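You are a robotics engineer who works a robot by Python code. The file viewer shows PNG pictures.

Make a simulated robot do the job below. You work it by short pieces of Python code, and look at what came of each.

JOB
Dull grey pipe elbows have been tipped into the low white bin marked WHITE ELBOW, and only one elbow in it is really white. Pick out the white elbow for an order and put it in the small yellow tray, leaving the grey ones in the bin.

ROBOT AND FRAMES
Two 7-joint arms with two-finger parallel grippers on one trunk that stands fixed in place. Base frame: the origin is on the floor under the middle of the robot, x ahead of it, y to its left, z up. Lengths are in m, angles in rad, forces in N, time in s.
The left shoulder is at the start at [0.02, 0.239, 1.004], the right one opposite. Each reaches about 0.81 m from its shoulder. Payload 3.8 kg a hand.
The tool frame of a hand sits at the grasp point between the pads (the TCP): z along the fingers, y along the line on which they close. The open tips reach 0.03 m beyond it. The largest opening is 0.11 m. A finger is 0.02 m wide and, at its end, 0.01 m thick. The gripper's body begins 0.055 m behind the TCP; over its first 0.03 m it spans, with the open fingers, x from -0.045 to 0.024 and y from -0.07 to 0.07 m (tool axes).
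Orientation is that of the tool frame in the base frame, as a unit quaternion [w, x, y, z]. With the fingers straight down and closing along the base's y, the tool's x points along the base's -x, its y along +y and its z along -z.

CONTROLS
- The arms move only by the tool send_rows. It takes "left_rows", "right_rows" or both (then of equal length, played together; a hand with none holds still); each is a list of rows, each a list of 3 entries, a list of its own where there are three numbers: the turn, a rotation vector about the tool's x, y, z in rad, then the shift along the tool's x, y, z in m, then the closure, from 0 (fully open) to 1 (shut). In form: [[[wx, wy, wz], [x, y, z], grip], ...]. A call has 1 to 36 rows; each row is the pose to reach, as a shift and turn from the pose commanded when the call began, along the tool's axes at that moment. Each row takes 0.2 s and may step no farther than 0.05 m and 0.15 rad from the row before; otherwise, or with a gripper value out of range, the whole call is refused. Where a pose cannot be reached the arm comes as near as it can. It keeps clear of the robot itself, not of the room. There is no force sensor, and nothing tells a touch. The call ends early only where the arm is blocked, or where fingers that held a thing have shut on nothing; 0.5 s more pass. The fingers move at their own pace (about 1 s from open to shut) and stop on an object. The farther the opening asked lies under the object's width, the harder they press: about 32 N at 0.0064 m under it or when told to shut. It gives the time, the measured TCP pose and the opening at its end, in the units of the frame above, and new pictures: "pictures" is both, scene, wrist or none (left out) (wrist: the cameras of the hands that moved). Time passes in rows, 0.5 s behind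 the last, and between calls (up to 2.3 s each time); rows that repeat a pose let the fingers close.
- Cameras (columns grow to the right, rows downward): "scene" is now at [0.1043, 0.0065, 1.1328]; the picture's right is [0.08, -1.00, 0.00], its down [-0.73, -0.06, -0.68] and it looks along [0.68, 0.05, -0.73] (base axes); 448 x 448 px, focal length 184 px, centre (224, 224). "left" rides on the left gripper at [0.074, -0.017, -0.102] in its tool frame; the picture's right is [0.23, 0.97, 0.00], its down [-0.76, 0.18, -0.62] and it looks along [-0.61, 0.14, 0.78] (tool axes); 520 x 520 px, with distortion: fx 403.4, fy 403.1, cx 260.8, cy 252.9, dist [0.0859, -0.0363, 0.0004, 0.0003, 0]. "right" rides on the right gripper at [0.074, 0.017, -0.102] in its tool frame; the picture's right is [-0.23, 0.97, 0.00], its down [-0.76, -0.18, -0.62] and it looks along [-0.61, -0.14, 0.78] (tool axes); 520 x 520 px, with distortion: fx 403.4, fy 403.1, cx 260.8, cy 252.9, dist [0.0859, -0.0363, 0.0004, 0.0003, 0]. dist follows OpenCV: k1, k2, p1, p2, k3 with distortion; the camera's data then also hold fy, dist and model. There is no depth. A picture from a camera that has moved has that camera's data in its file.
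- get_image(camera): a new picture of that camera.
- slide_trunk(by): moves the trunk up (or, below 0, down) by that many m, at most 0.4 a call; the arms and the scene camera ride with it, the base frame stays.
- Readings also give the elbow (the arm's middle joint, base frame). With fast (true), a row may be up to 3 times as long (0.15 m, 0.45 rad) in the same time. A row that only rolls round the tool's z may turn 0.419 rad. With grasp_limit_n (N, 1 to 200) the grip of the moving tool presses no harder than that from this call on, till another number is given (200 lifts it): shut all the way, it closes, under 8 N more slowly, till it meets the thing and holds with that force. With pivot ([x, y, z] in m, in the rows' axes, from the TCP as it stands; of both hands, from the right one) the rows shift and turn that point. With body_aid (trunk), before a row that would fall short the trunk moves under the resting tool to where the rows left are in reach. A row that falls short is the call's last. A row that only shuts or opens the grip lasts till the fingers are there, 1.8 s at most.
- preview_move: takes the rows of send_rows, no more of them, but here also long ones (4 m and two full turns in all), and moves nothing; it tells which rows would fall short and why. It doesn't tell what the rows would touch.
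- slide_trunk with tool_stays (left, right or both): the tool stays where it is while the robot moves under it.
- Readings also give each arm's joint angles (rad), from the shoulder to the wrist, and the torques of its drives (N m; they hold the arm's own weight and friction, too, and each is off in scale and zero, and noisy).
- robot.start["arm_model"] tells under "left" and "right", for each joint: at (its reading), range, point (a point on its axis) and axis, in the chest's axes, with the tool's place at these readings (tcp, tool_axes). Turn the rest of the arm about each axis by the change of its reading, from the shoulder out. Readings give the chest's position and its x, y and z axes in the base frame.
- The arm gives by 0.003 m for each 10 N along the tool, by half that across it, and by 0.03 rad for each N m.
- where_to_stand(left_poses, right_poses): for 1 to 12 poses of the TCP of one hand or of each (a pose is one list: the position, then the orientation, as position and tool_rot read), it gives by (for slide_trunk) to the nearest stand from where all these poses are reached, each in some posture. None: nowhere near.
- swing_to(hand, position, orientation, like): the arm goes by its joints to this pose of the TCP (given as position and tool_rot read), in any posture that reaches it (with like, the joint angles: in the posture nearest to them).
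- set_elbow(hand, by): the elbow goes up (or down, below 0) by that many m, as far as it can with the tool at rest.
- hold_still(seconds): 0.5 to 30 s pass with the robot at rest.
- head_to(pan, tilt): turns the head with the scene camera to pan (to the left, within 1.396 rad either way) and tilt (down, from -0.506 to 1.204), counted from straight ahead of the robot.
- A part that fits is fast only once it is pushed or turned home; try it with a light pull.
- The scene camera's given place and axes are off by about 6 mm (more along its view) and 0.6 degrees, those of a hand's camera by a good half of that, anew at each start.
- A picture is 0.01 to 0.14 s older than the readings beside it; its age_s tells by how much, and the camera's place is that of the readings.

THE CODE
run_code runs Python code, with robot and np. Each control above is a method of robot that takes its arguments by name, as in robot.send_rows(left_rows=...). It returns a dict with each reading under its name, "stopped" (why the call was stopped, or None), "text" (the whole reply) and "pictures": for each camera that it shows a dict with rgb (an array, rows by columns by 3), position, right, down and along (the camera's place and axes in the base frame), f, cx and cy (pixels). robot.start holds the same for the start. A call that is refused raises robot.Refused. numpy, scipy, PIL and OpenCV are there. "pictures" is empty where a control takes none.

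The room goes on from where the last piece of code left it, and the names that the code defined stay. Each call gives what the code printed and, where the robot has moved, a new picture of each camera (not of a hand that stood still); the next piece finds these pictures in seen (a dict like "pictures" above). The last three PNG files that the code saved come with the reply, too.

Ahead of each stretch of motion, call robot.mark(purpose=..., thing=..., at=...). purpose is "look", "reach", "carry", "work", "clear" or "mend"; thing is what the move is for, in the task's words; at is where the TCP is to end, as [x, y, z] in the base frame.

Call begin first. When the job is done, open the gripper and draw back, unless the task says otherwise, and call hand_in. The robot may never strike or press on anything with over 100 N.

Request:
begin()

```text
The code runs in /workdir/runs/start0.
time_s: 0.0
left_position: [0.3859, 0.1675, 0.828]
left_tool_rot: [0.0, 0.0, 1.0, 0.0]
left_finger_gap: 0.1101
left_joint angles: [1.333, 0.74, -1.244, 2.046, -1.653, 1.796, -1.874]
left_joint torques: [13.03, 0.39, 6.98, 0.8, -0.11, -0.06, 0.09]
left_elbow: [0.2685, 0.4371, 0.9561]
right_position: [0.393, -0.1549, 0.8095]
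right_tool_rot: [0.0, 0.0, 1.0, 0.0]
right_finger_gap: 0.1099
right_joint angles: [1.15, 0.651, -1.077, 2.016, -1.785, 1.911, -1.895]
right_joint torques: [9.27, 0.47, 3.63, 2.45, 0.04, 0.03, -0.15]
right_elbow: [0.2737, -0.4135, 0.9043]
trunk travel left (down, up): [-0.101, 0.469]
chest position: [0.0, -0.0, 1.0031]
chest axes: [[1.0, 0.0, 0.0], [0.0, 1.0, 0.0], [0.0, 0.0, 1.0]]
head pan, tilt: [0.077, 0.822]
at 0 s; pictures: scene, right, left
```

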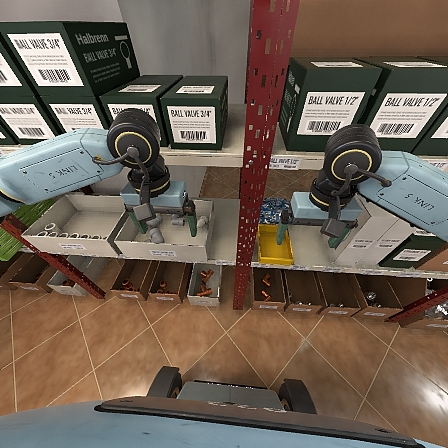

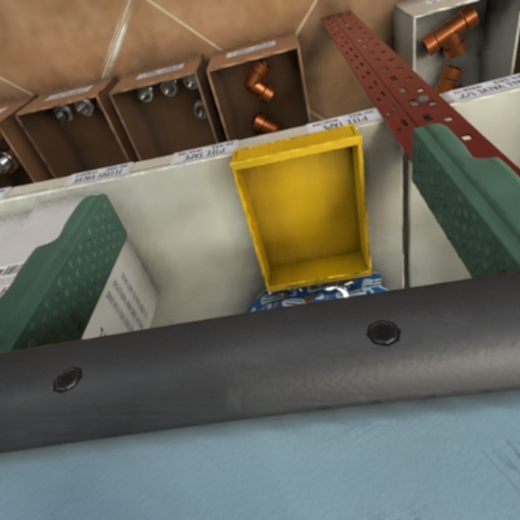

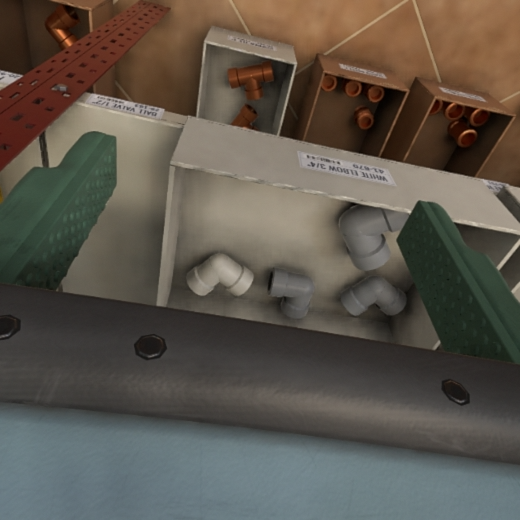

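```python
from PIL import Image
import cv2
S=robot.start
print(S.keys())
for k,p in S['pictures'].items():
    print(k,{a:b for a,b in p.items() if a!='rgb'})
    Image.fromarray(p['rgb']).resize((1400,1400),Image.BICUBIC).save(f's_{k}.png')
print(S['arm_model'])
```

```text
dict_keys(['stopped', 'text', 'time_s', 'left_position', 'left_tool_rot', 'left_finger_gap', 'left_joint angles', 'left_joint torques', 'left_elbow', 'right_position', 'right_tool_rot', 'right_finger_gap', 'right_joint angles', 'right_joint torques', 'right_elbow', 'trunk travel left (down, up)', 'chest position', 'chest axes', 'head pan, tilt', 'pictures', 'arm_model'])
scene {'position': array([0.1043, 0.0065, 1.1328]), 'right': array([ 0.0773, -0.997 ,  0.    ]), 'down': array([-0.7304, -0.0566, -0.6807]), 'along': array([ 0.6787,  0.0526, -0.7326]), 'f': 184.0, 'cx': 224.0, 'cy': 224.0, 'age_s': 0.018}
right {'position': array([ 0.3183, -0.1373,  0.9099]), 'right': array([ 0.228 ,  0.9737, -0.0018]), 'down': array([ 0.7623, -0.1773,  0.6225]), 'along': array([ 0.6058, -0.1433, -0.7827]), 'f': 403.4, 'cx': 260.8, 'cy': 252.9, 'fy': 403.1, 'dist': array([ 0.0859, -0.0363,  0.0004,  0.0003,  0.    ]), 'model': 'radial', 'age_s': 0.016}
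left {'position': array([0.3142, 0.1492, 0.9301]), 'right': array([-2.251e-01,  9.743e-01,  7.000e-04]), 'down': array([0.7624, 0.1757, 0.6227]), 'along': array([ 0.6066,  0.1408, -0.7824]), 'f': 403.4, 'cx': 260.8, 'cy': 252.9, 'fy': 403.1, 'dist': array([ 0.0859, -0.0363,  0.0004,  0.0003,  0.    ]), 'model': 'radial', 'age_s': 0.03}
{'left': {'at': [1.33413, 0.74072, -1.24355, 2.045, -1.65248, 1.79647, -1.87501], 'range': [[-1.15192, 2.96706], [-0.40143, 2.56563], [-2.56563, 2.56563], [0.03491, 2.51327], [-2.86234, 2.86234], [-2.00713, 2.00713], [-3.00197, 3.00197]], 'point': [[0.02, 0.1698, 0.0], [0.02, 0.2388, 0.0], [0.0894, 0.3041, -0.0167], [0.2719, 0.4357, -0.051], [0.328, 0.3555, -0.032], [0.3871, 0.1673, 0.0133], [0.3871, 0.1673, -0.0417]], 'axis': [[0.0, -1.0, 0.0], [0.2344, 0.0, 0.9721], [-0.7174, -0.6748, 0.173], [-0.0111, -0.2372, -0.9714], [-0.2921, 0.9299, -0.2237], [0.954, 0.2997, -0.0001], [0.0001, 0.0, 1.0]], 'slides': [False, False, False, False, False, False, False], 'tcp': [0.3871, 0.1673, -0.1767], 'tool_axes': [[-1.0, -0.0001, 0.0001], [-0.0001, 1.0, 0.0], [-0.0001, 0.0, -1.0]]}, 'right': {'at': [1.14965, 0.65031, -1.07652, 2.01586, -1.78547, 1.91148, -1.89525], 'range': [[-1.15192, 2.96706], [-0.40143, 2.56563], [-2.56563, 2.56563], [0.03491, 2.51327], [-2.86234, 2.86234], [-2.00713, 2.00713], [-3.00197, 3.00197]], 'point': [[0.02, -0.1698, 0.0], [0.02, -0.2388, 0.0], [0.0903, -0.2974, -0.0315], [0.2743, -0.4133, -0.0985], [0.3311, -0.3355, -0.0727], [0.392, -0.1547, -0.005], [0.392, -0.1547, -0.06]], 'axis': [[0.0, -1.0, 0.0], [-0.4088, 0.0, -0.9126], [0.7264, -0.6054, -0.3253], [0.0978, -0.3776, 0.9208], [0.3013, 0.893, 0.3342], [-0.9476, 0.3196, 0.0003], [-0.0003, 0.0001, -1.0]], 'slides': [False, False, False, False, False, False, False], 'tcp':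 [0.392, -0.1547, -0.195], 'tool_axes': [[-1.0, 0.0008, 0.0003], [0.0008, 1.0, 0.0001], [-0.0003, 0.0001, -1.0]]}}
at 0 s; pictures: s_scene.png, s_right.png, s_left.png
```

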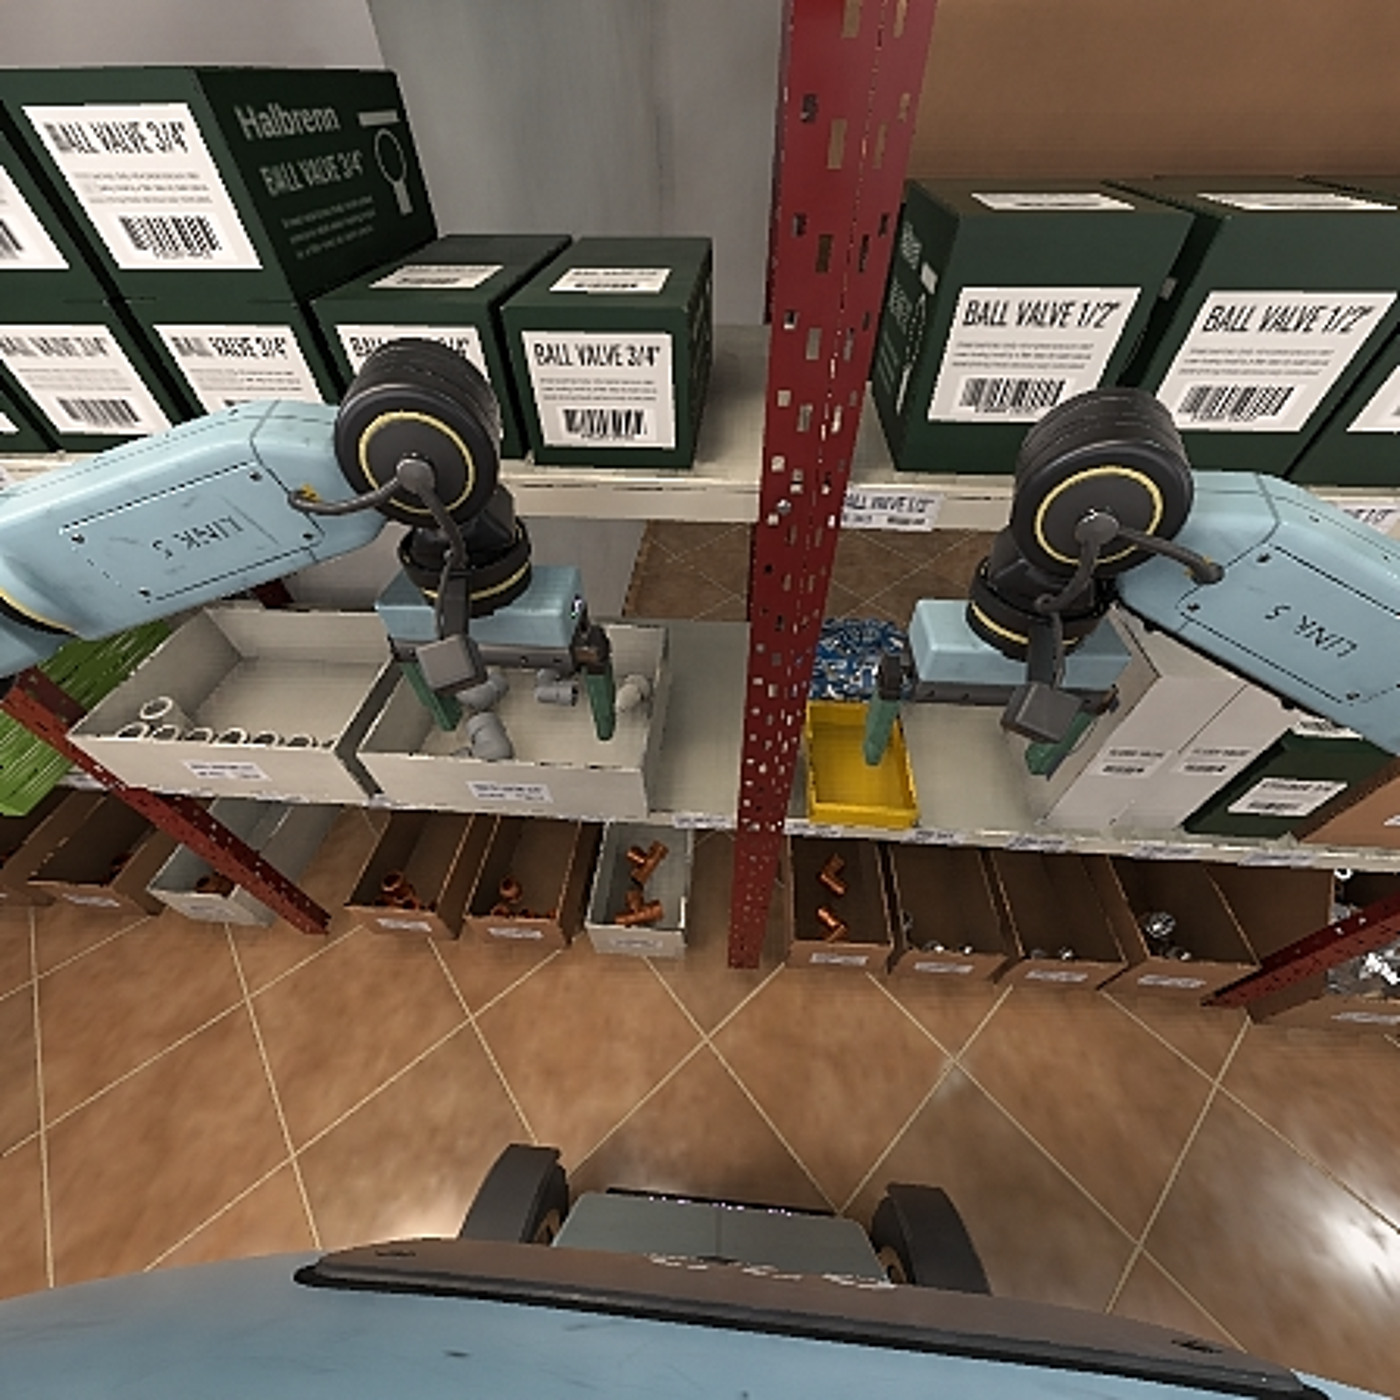

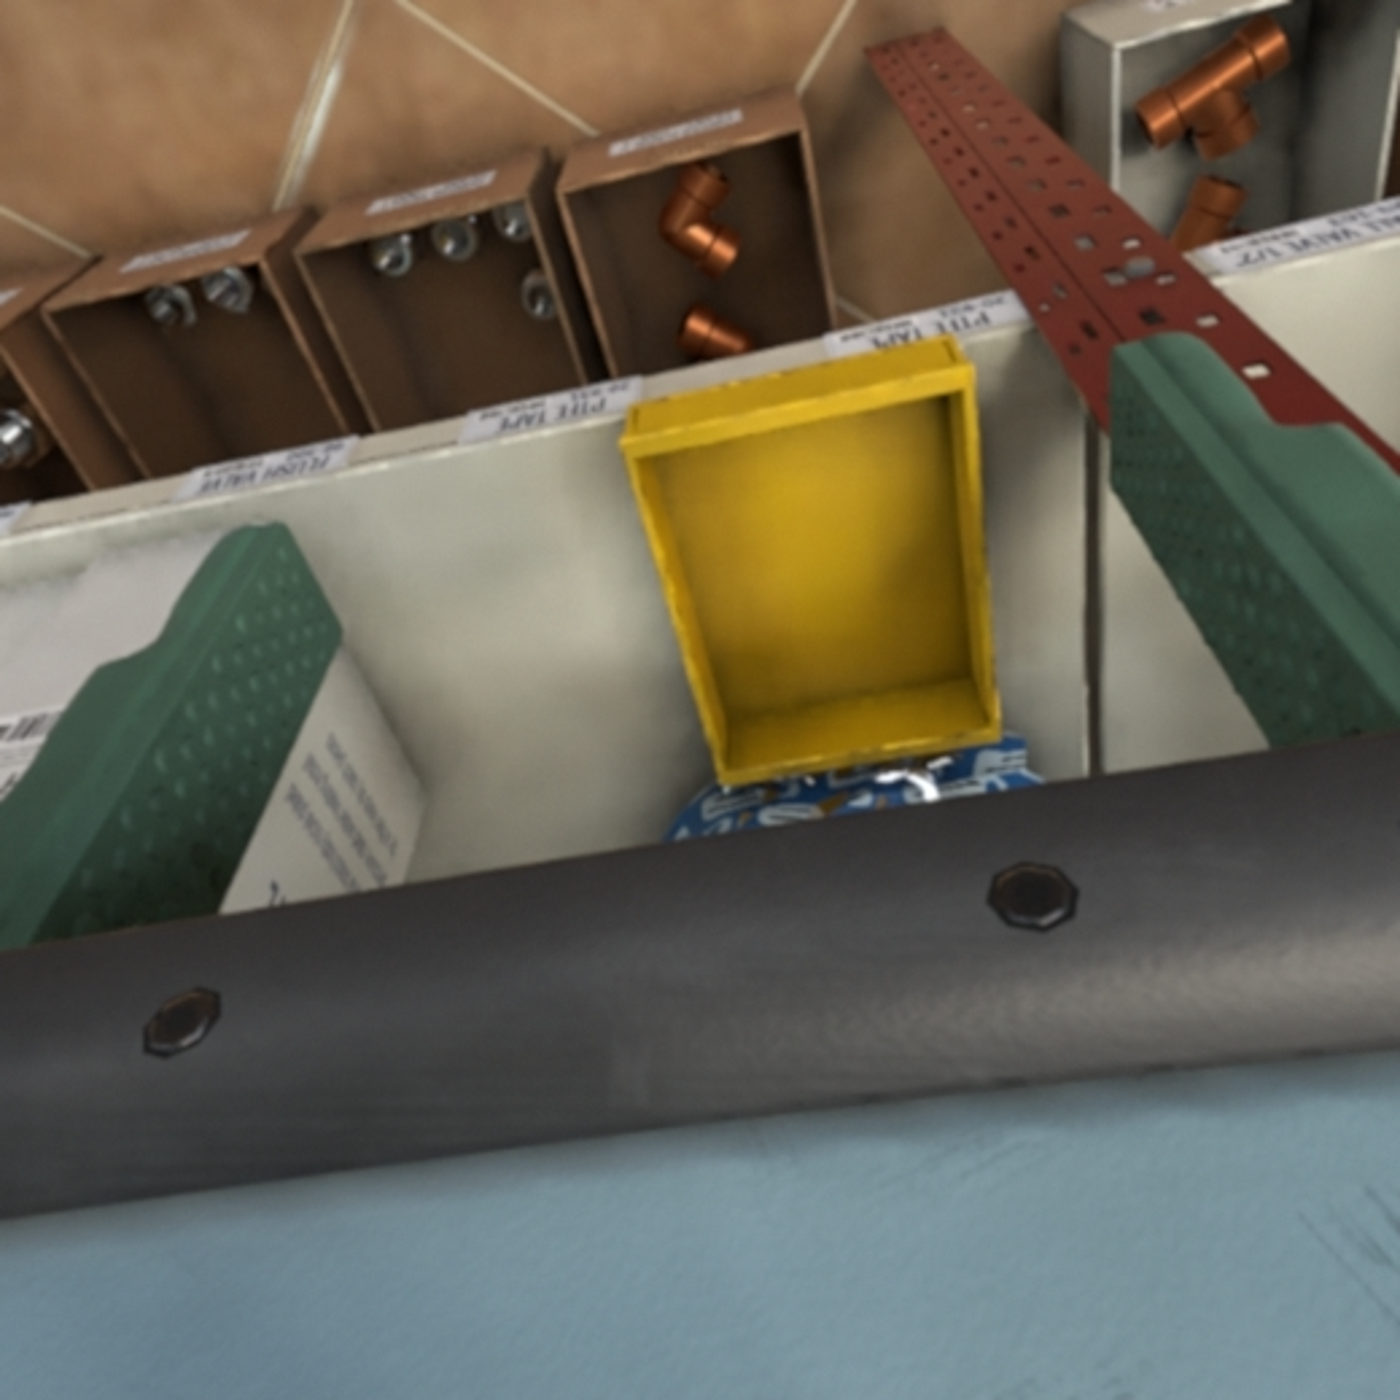

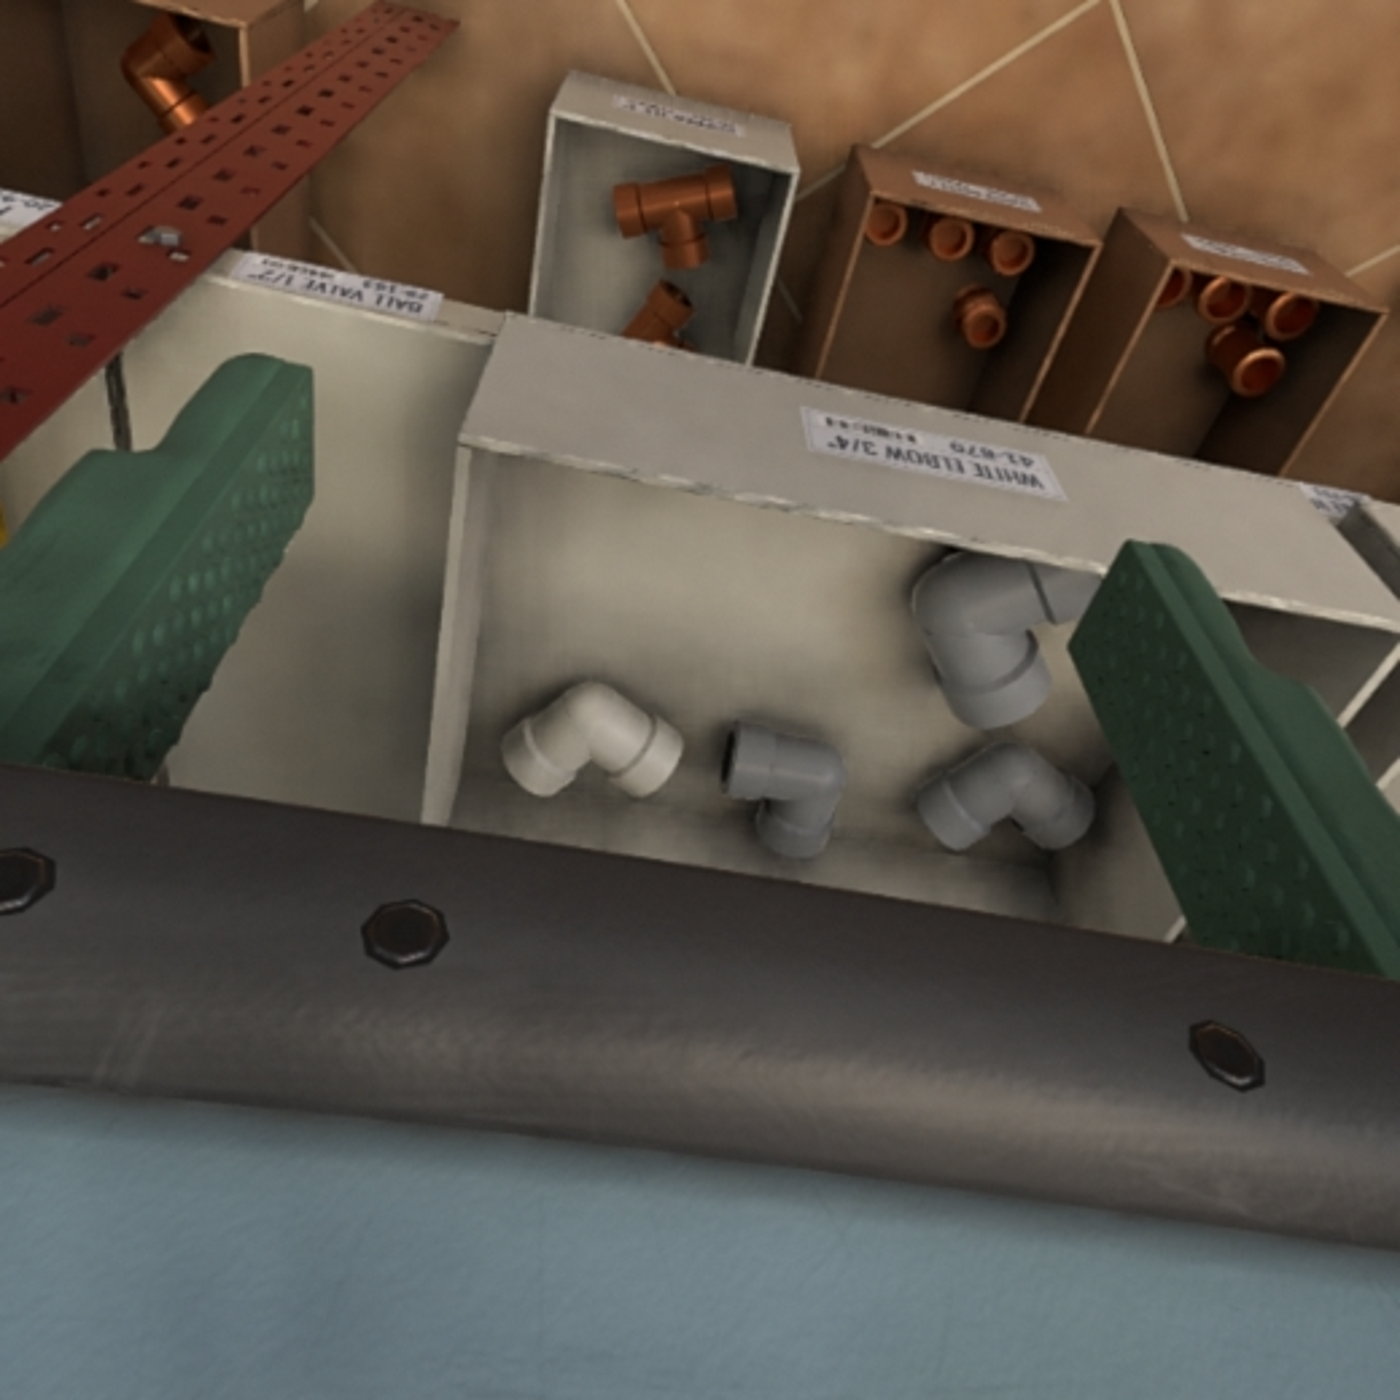

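```python
from scipy.spatial.transform import Rotation as R
P0=S['pictures']
def ray(p,u,v):
    if 'dist' in p:
        K=np.array([[p['f'],0,p['cx']],[0,p['fy'],p['cy']],[0,0,1]])
        x,y=cv2.undistortPoints(np.array([[[u,v]]],float),K,np.array(p['dist']))[0,0]
    else:
        x,y=(u-p['cx'])/p['f'],(v-p['cy'])/p['f']
    d=x*np.array(p['right'])+y*np.array(p['down'])+np.array(p['along'])
    return np.array(p['position']),d/np.linalg.norm(d)
def proj(p,X):
    X=np.atleast_2d(X)-p['position']
    c=np.stack([X@p['right'],X@p['down'],X@p['along']],1)
    K=np.array([[p['f'],0,p['cx']],[0,p.get('fy',p['f']),p['cy']],[0,0,1]])
    return cv2.projectPoints(c,np.zeros(3),np.zeros(3),K,np.array(p.get('dist',np.zeros(5))))[0][:,0]
def tri(*rs):
    A=np.zeros((3,3));b=np.zeros(3)
    for o,d in rs:
        M=np.eye(3)-np.outer(d,d);A+=M;b+=M@o
    X=np.linalg.solve(A,b)
    return X.round(4),[round(float(np.linalg.norm(np.cross(X-o,d))),4) for o,d in rs]
def big(k,u,v,P=None):
    p=(P or P0)[k];n=p['rgb'].shape[0]
    return ray(p,u*n/1400-0.5,v*n/1400-0.5)
def onp(r,ax,val):
    o,d=r;return (o+d*(val-o[ax])/d[ax]).round(4)
def crop(p,x0,y0,x1,y1,name,sc=10):
    im=Image.fromarray(p['rgb']).crop((x0,y0,x1,y1)).resize(((x1-x0)*sc,(y1-y0)*sc),Image.BICUBIC)
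    im.save(name)
print('bin fr top',tri(big('scene',643,768),big('left',461,438)))
print('bin fr bot',tri(big('scene',648,822),big('left',508,313)))
print('label',tri(big('scene',510,792),big('left',933,452)))
print('white',tri(big('scene',632,690),big('left',592,725)))
print('tray fl top',tri(big('scene',808,810),big('right',972,370)))
print('tray fr top',tri(big('scene',917,815),big('right',622,442)))
print('tray bl top',tri(big('scene',806,702),big('right',1000,738)))
print('upright foot',tri(big('scene',728,967),big('right',944,28),big('left',460,20)))
print('upright foot',tri(big('scene',757,968),big('right',865,50),big('left',378,0)))
print('bolt',tri(big('right',1137,268),big('left',160,238)))
crop(P0['scene'],100,180,230,280,'a.png')
crop(P0['scene'],210,180,340,280,'b.png')
crop(P0['left'],150,220,330,340,'c.png',8)
```

```text
bin fr top (array([0.4957, 0.1061, 0.589 ]), [0.0016, 0.0016])
bin fr bot (array([0.4931, 0.107 , 0.476 ]), [0.0004, 0.0004])
label (array([0.4939, 0.2833, 0.5223]), [0.0038, 0.0038])
white (array([0.7586, 0.1779, 0.4327]), [0.0091, 0.0091])
tray fl top (array([ 0.4756, -0.0866,  0.5628]), [0.0035, 0.0035])
tray fr top (array([ 0.4665, -0.2031,  0.58  ]), [0.0035, 0.0035])
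tray bl top (array([ 0.6211, -0.0893,  0.5867]), [0.0008, 0.0008])
upright foot (array([ 0.4851, -0.0035, -0.0245]), [0.0114, 0.0052, 0.0072])
upright foot (array([ 0.4856, -0.0607, -0.0206]), [0.0096, 0.0042, 0.0058])
bolt (array([ 0.4826, -0.0167,  0.5061]), [0.0012, 0.0012])
at 0 s; pictures: a.png, b.png, c.png
```

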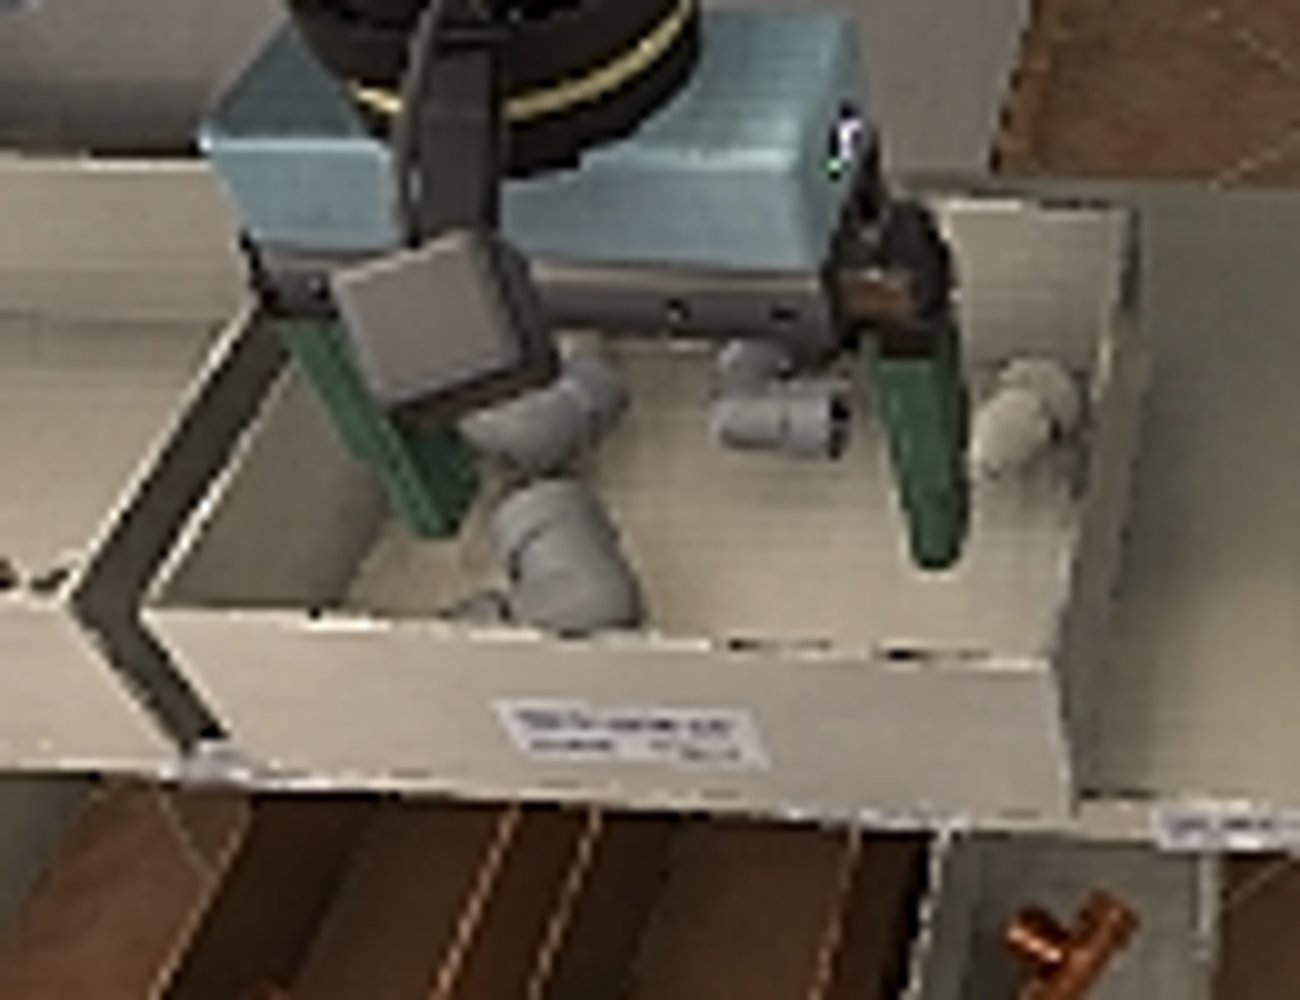

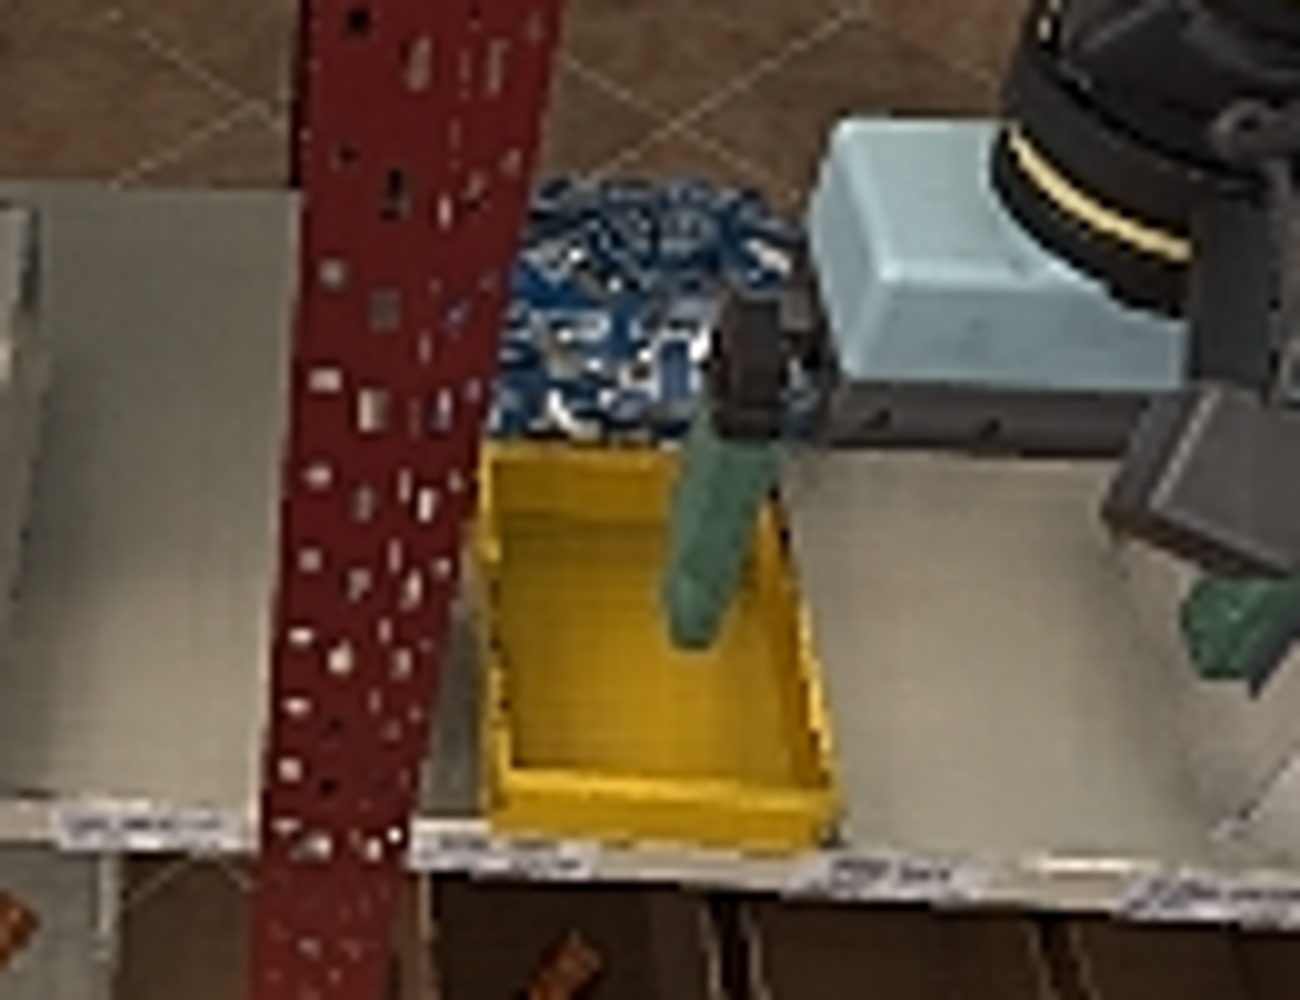

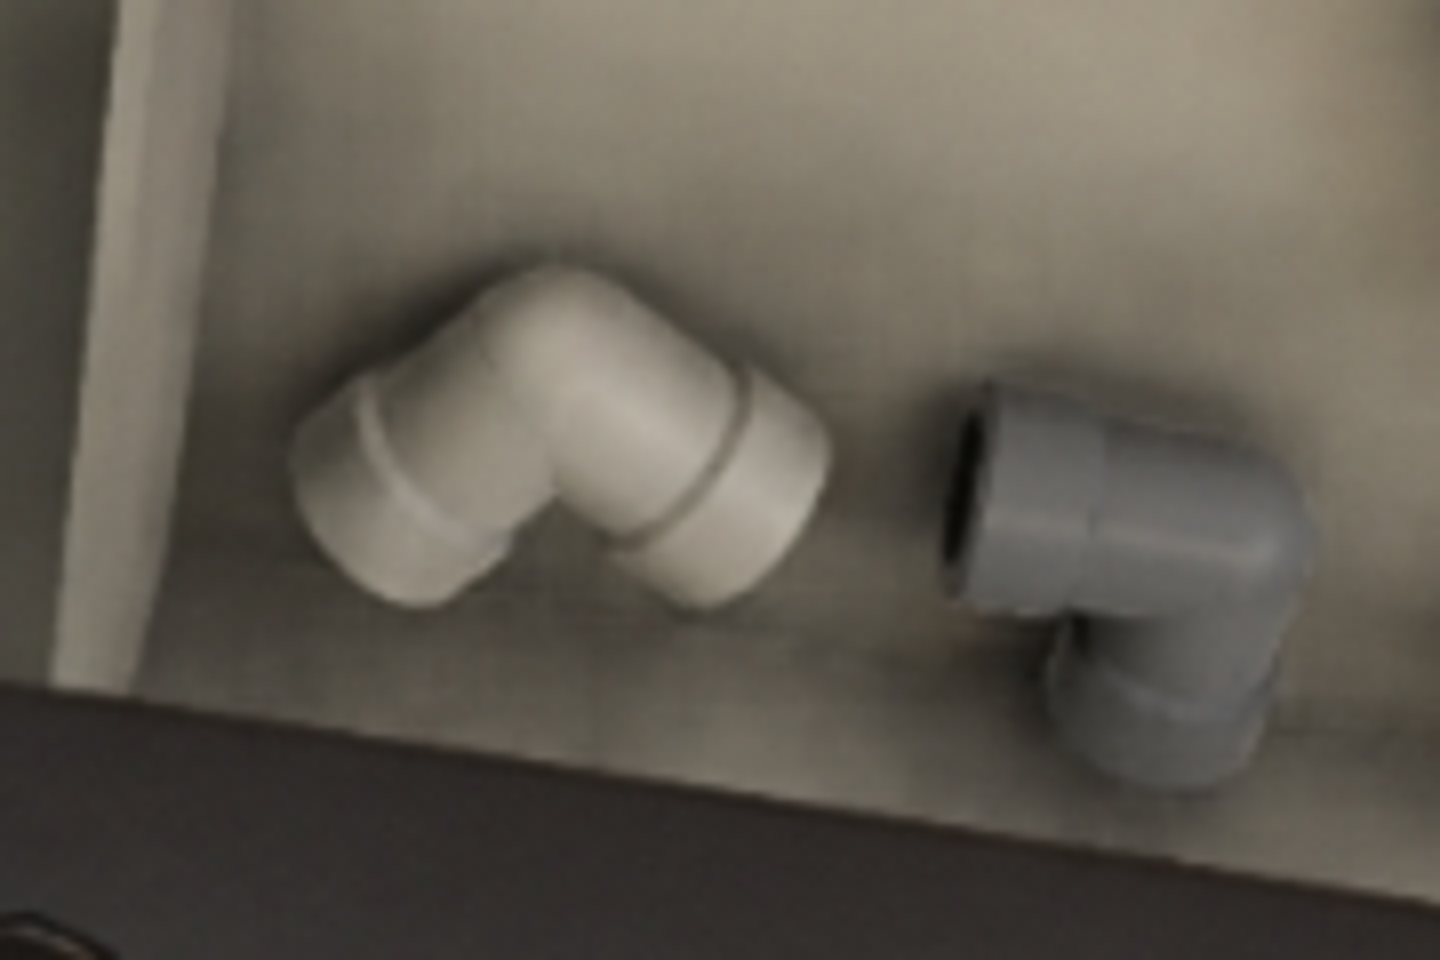

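```python
crop(P0['left'],0,0,200,140,'a.png',7)
crop(P0['right'],320,0,520,140,'b.png',7)
crop(P0['scene'],150,90,330,210,'c.png',8)
print(tri(big('left',247,252),big('right',1185,256)),tri(big('left',230,280),big('right',1210,280)))
for n,uv in dict(up_top=(700,478),up_bot=(700,520),up_top2=(960,487),up_bot2=(960,528),low_top=(700,815),low_bot=(700,828),binTR=(643,768),binTL=(357,752),binBR=(648,818),upL=(760,480),upR=(848,480),upL2=(736,820),upR2=(785,820),upL3=(790,0),upR3=(938,0)).items():
    print(n,onp(big('scene',*uv),0,0.485))
```

```text
(array([0.4898, 0.0066, 0.4845]), [0.0, 0.0]) (array([0.4918, 0.0077, 0.5081]), [0.0007, 0.0007])
up_top [0.485  0.0371 0.9477]
up_bot [0.485  0.0371 0.916 ]
up_top2 [ 0.485  -0.1381  0.948 ]
up_bot2 [ 0.485  -0.1478  0.9179]
low_top [0.485  0.0379 0.5152]
low_bot [0.485  0.038  0.4842]
binTR [0.485  0.1023 0.6062]
binTL [0.485  0.4386 0.602 ]
binBR [0.485  0.1039 0.4999]
upL [ 0.485  -0.0041  0.9478]
upR [ 0.485  -0.0632  0.9501]
upL2 [ 0.485  -0.0069  0.5093]
upR2 [ 0.485  -0.0667  0.5169]
upL3 [ 4.8500e-01 -1.1000e-03  1.1564e+00]
upR3 [ 0.485  -0.062   1.1561]
at 0 s; pictures: a.png, b.png, c.png
```

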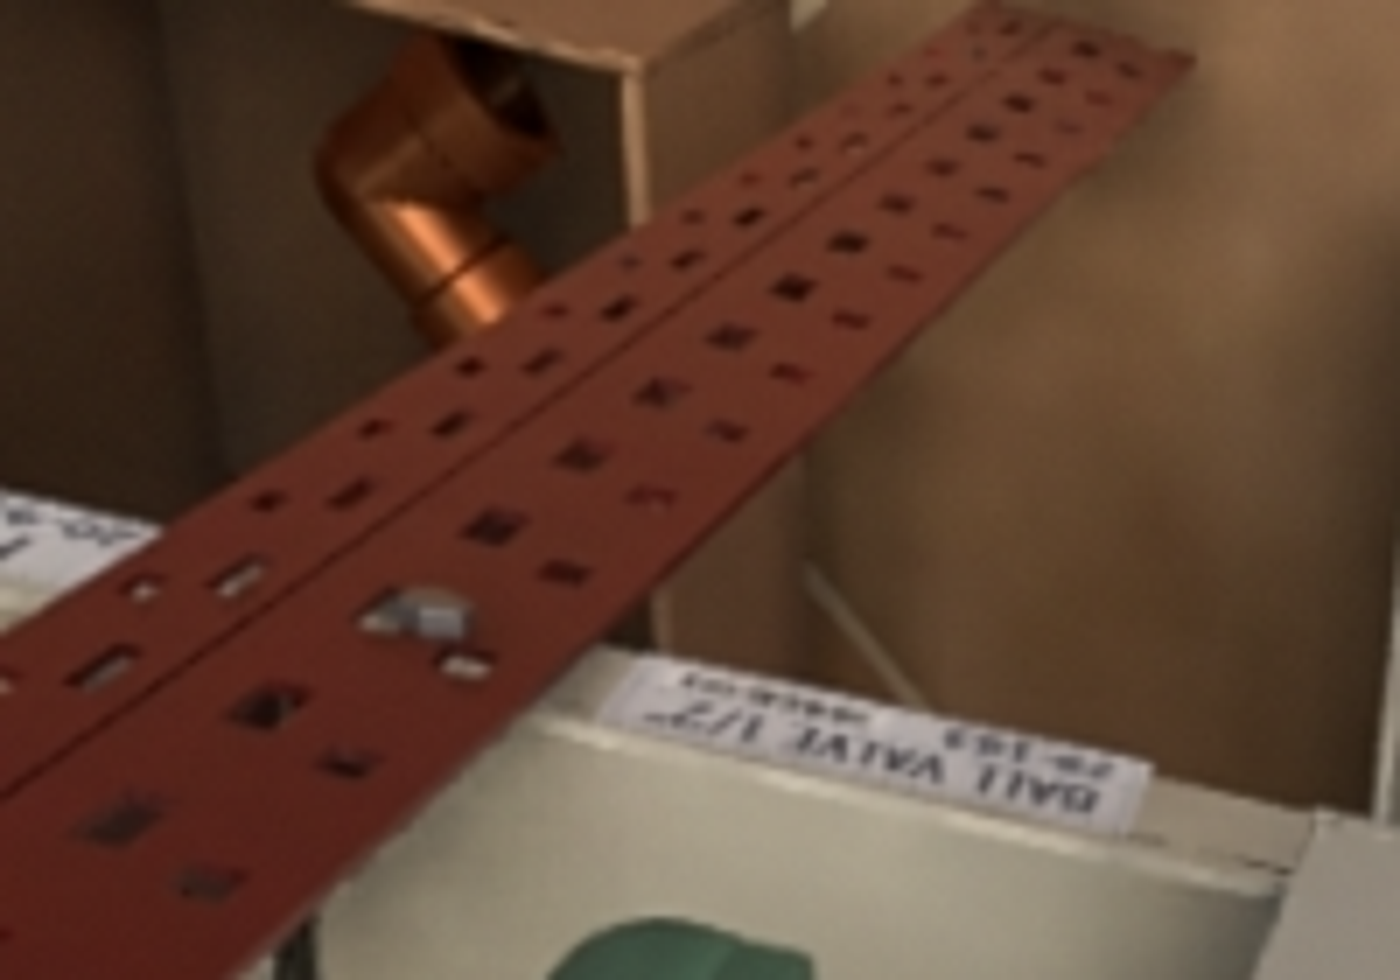

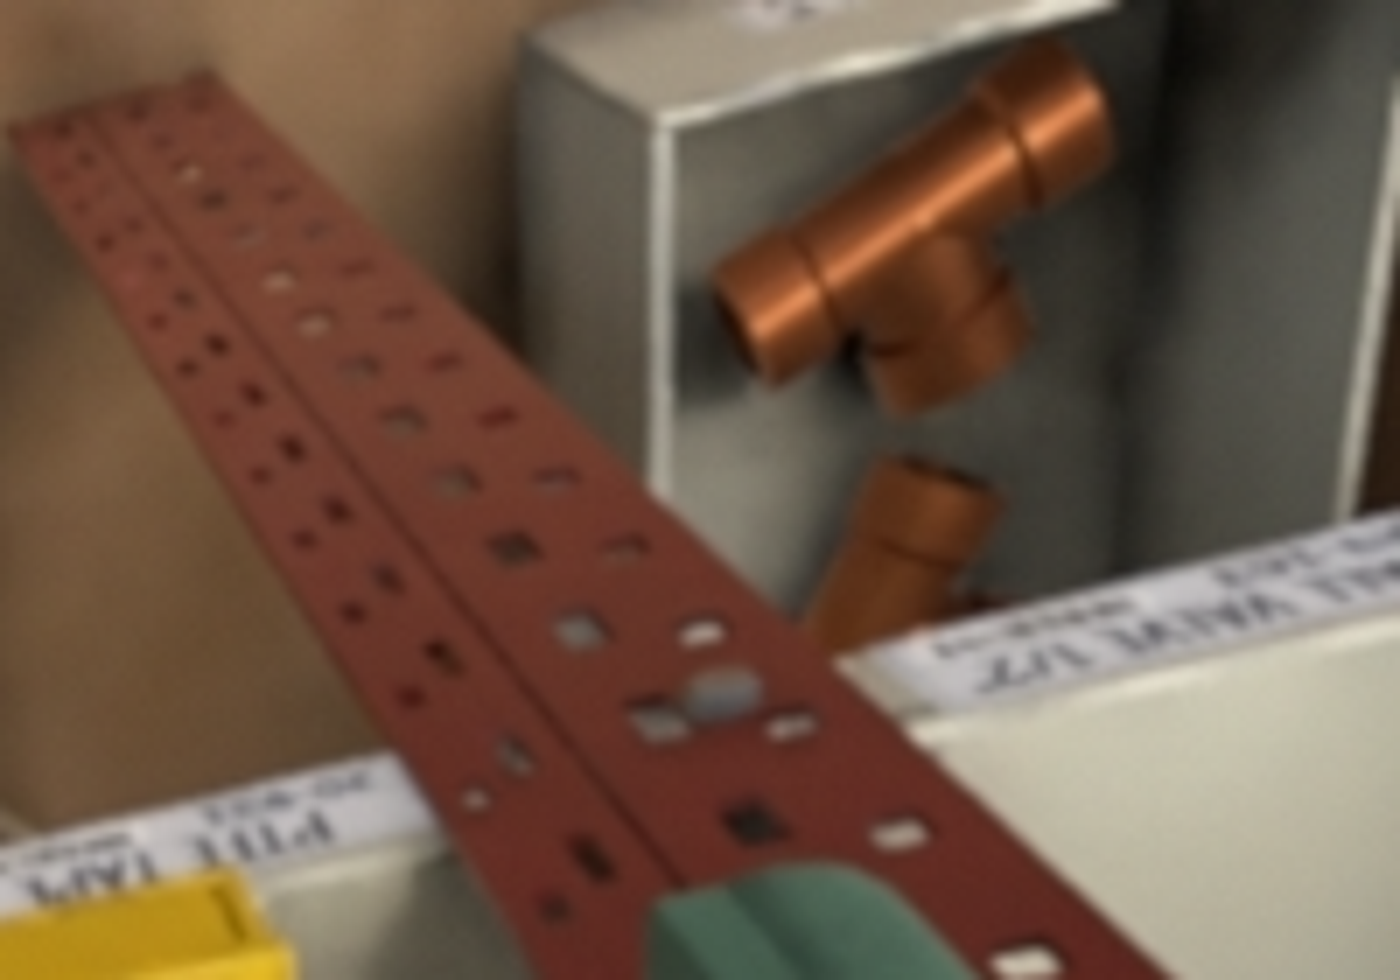

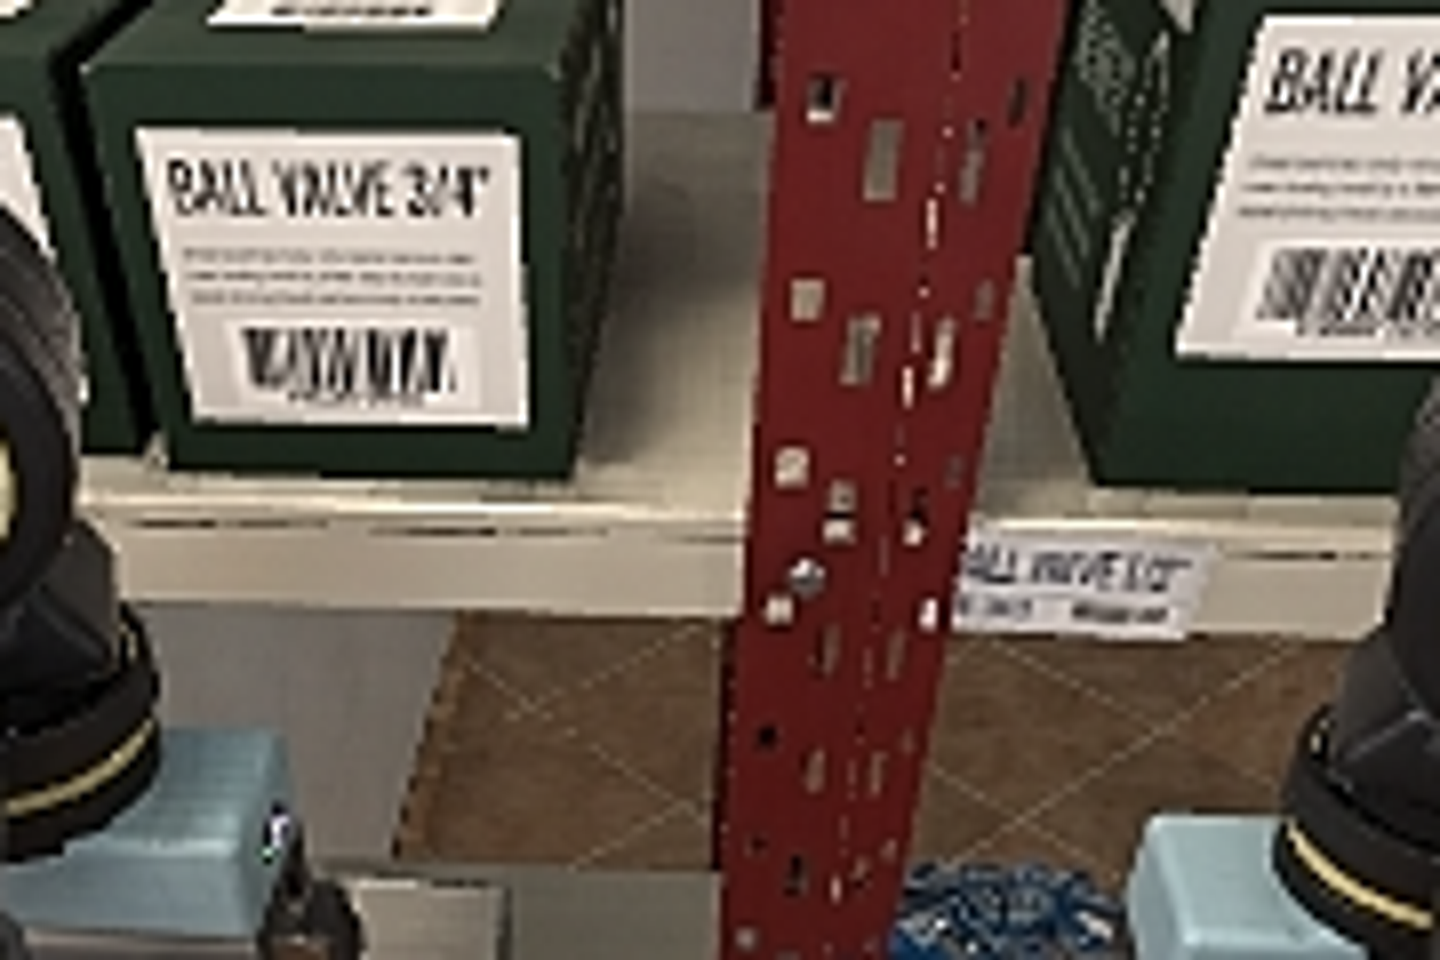

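```python
def cr(k,x0,y0,sc,u,v,P=None): return ray((P or P0)[k],x0+u/sc-0.5,y0+v/sc-0.5)
print('hole',tri(cr('left',0,0,7,465,665),cr('right',320,0,7,790,724)))
print('hole',tri(cr('left',0,0,7,348,762),cr('right',320,0,7,900,833)))
print('hole',tri(cr('left',0,0,7,208,884),cr('right',320,0,7,1027,960)))
print('shelf edge', onp(cr('left',0,0,7,900,815),0,0.491), onp(cr('right',320,0,7,1200,670),0,0.491))
for z in (0.53,0.54):
  print(z)
  for n,uv in dict(corner=(558,355),endR=(365,528),endL=(765,522),collR=(425,462),collL=(690,462),r1=(292,455),r2=(440,605),l1=(830,445),l2=(700,605),c1=(750,362),c2=(608,552),greyend=(965,490)).items():
    print(n,onp(cr('left',150,220,8,*uv),2,z))
for n,uv in dict(fr=(461,438),fl=(1400,622)).items(): print(n,onp(big('left',*uv),0,0.487),onp(big('left',*uv),0,0.48))
print('bin bottom',onp(big('left',508,313),2,0.515),onp(big('left',1330,515),2,0.515))
print('bin right rim',onp(big('left',461,438),2,0.61),onp(big('left',422,822),2,0.61))
print('bin floor back',onp(big('left',1052,872),2,0.518),onp(big('left',462,780),2,0.518))
print('scene rim',[onp(cr('scene',100,180,10,*uv),2,0.61) for uv in [(1055,662),(140,606),(1132,208)]])
print('tray',[onp(big('right',*uv),2,0.56) for uv in [(972,370),(622,442),(1000,738),(722,786)]])
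print('tray',[onp(big('right',*uv),2,0.515) for uv in [(955,335),(632,405),(972,680),(725,722)]])
print('tray sc',[onp(cr('scene',210,180,10,*uv),2,0.56) for uv in [(497,775),(838,795),(480,447)]])
print('tray sc',[onp(cr('scene',210,180,10,*uv),2,0.515) for uv in [(492,835),(828,850)]])
print('box',[onp(big('right',*uv),2,0.515) for uv in [(430,795),(340,650)]])
```

```text
hole (array([ 0.4859, -0.0086,  0.5115]), [0.0006, 0.0006])
hole (array([ 0.4854, -0.0084,  0.553 ]), [0.0004, 0.0004])
hole (array([ 0.4854, -0.0084,  0.5939]), [0.0008, 0.0008])
shelf edge [0.491  0.052  0.5175] [0.491  0.0431 0.5119]
0.53
corner [0.6542 0.1729 0.53  ]
endR [0.6992 0.1474 0.53  ]
endL [0.6828 0.213  0.53  ]
collR [0.6821 0.1552 0.53  ]
collL [0.6723 0.198  0.53  ]
r1 [0.6854 0.1336 0.53  ]
r2 [0.7144 0.1623 0.53  ]
l1 [0.6634 0.2199 0.53  ]
l2 [0.7044 0.206  0.53  ]
c1 [0.6487 0.2034 0.53  ]
c2 [0.6956 0.1883 0.53  ]
greyend [0.6681 0.2441 0.53  ]
0.54
corner [0.6457 0.1723 0.54  ]
endR [0.6896 0.1475 0.54  ]
endL [0.6736 0.2114 0.54  ]
collR [0.6729 0.155  0.54  ]
collL [0.6633 0.1968 0.54  ]
r1 [0.6761 0.134  0.54  ]
r2 [0.7044 0.162  0.54  ]
l1 [0.6546 0.2182 0.54  ]
l2 [0.6947 0.2045 0.54  ]
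c1 [0.6403 0.2021 0.54  ]
c2 [0.6861 0.1873 0.54  ]
greyend [0.6593 0.2418 0.54  ]
fr [0.487  0.1086 0.6026] [0.48   0.1102 0.6158]
fl [0.487  0.4496 0.5985] [0.48   0.4374 0.6119]
bin bottom [0.4774 0.1108 0.515 ] [0.4873 0.4632 0.515 ]
bin right rim [0.4831 0.1095 0.61  ] [0.6612 0.1093 0.61  ]
bin floor back [0.7217 0.4427 0.518 ] [0.7252 0.1157 0.518 ]
scene rim [array([0.4803, 0.1022, 0.61  ]), array([0.4794, 0.4331, 0.61  ]), array([0.7269, 0.1047, 0.61  ])]
tray [array([ 0.4803, -0.0844,  0.56  ]), array([ 0.4784, -0.2046,  0.56  ]), array([ 0.6473, -0.0853,  0.56  ]), array([ 0.6485, -0.2068,  0.56  ])]
tray [array([ 0.4863, -0.0827,  0.515 ]), array([ 0.485 , -0.2053,  0.515 ]), array([ 0.6507, -0.0887,  0.515 ]), array([ 0.65  , -0.2051,  0.515 ])]
tray sc [array([ 0.4813, -0.0929,  0.56  ]), array([ 0.4823, -0.2152,  0.56  ]), array([ 0.6448, -0.0942,  0.56  ])]
tray sc [array([ 0.4837, -0.0974,  0.515 ]), array([ 0.487 , -0.2245,  0.515 ])]
box [array([ 0.6634, -0.3603,  0.515 ]), array([ 0.5688, -0.3648,  0.515 ])]
at 0 s; pictures: none, as the robot has not moved
```

```python
def Rq(q): return R.from_quat([q[1],q[2],q[3],q[0]])
def qR(r):
    x,y,z,w=r.as_quat();return [float(w),float(x),float(y),float(z)]
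Rdown=Rq([0,0,1,0])
def ori(head,tilt): return R.from_euler('z',head,degrees=True)*R.from_euler('y',-tilt,degrees=True)*Rdown
print(ori(-33,35).as_matrix().round(2))
def boxpts(x,y,z): return np.array([[a,b,c] for a in x for b in y for c in z])
E=[(0,1),(2,3),(4,5),(6,7),(0,2),(1,3),(4,6),(5,7),(0,4),(1,5),(2,6),(3,7)]
def overlay(p,x0,y0,x1,y1,sc,boxes,name,pts=()):
    im=np.array(Image.fromarray(p['rgb']).crop((x0,y0,x1,y1)).resize(((x1-x0)*sc,(y1-y0)*sc),Image.BICUBIC))
    f=lambda X:((proj(p,X)+0.5-[x0,y0])*sc).round().astype(int)
    for B,c in boxes:
        uv=f(B)
        for a,b in E: cv2.line(im,tuple(map(int,uv[a])),tuple(map(int,uv[b])),c,1)
    for X in pts: cv2.circle(im,tuple(map(int,f(X)[0])),3,(255,0,0),-1)
    Image.fromarray(im).save(name)
bx=[];pts=[]
for h in('left','right'):
    T=np.array(S[h+'_position'])
    bx.append((T+Rdown.apply(boxpts((-.045,.024),(-.07,.07),(-.055,-.085))),(255,0,0)))
    bx.append((T+Rdown.apply(boxpts((-.01,.01),(-.065,.065),(0.03,0.0))),(0,255,255)))
    pts+= [np.array(q)+S['chest position'] for q in S['arm_model'][h]['point'][3:]]
overlay(P0['scene'],0,90,230,260,6,bx,'a.png',pts)
overlay(P0['scene'],250,100,448,270,7,bx,'b.png',pts)
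g=[0.655,0.185,0.552]+qR(ori(-33,35)); pl=[0.535,-0.152,0.555]+qR(ori(0,38))
print(robot.where_to_stand(left_poses=[g])['text'])
print(robot.where_to_stand(left_poses=[pl])['text'])
print(robot.where_to_stand(left_poses=[g,pl])['text'])
```

```text
[[-0.69  0.54  0.48]
 [ 0.45  0.84 -0.31]
 [-0.57  0.   -0.82]]
by: -0.1
by: None
by: None
at 0 s; pictures: scene, a.png, b.png
```

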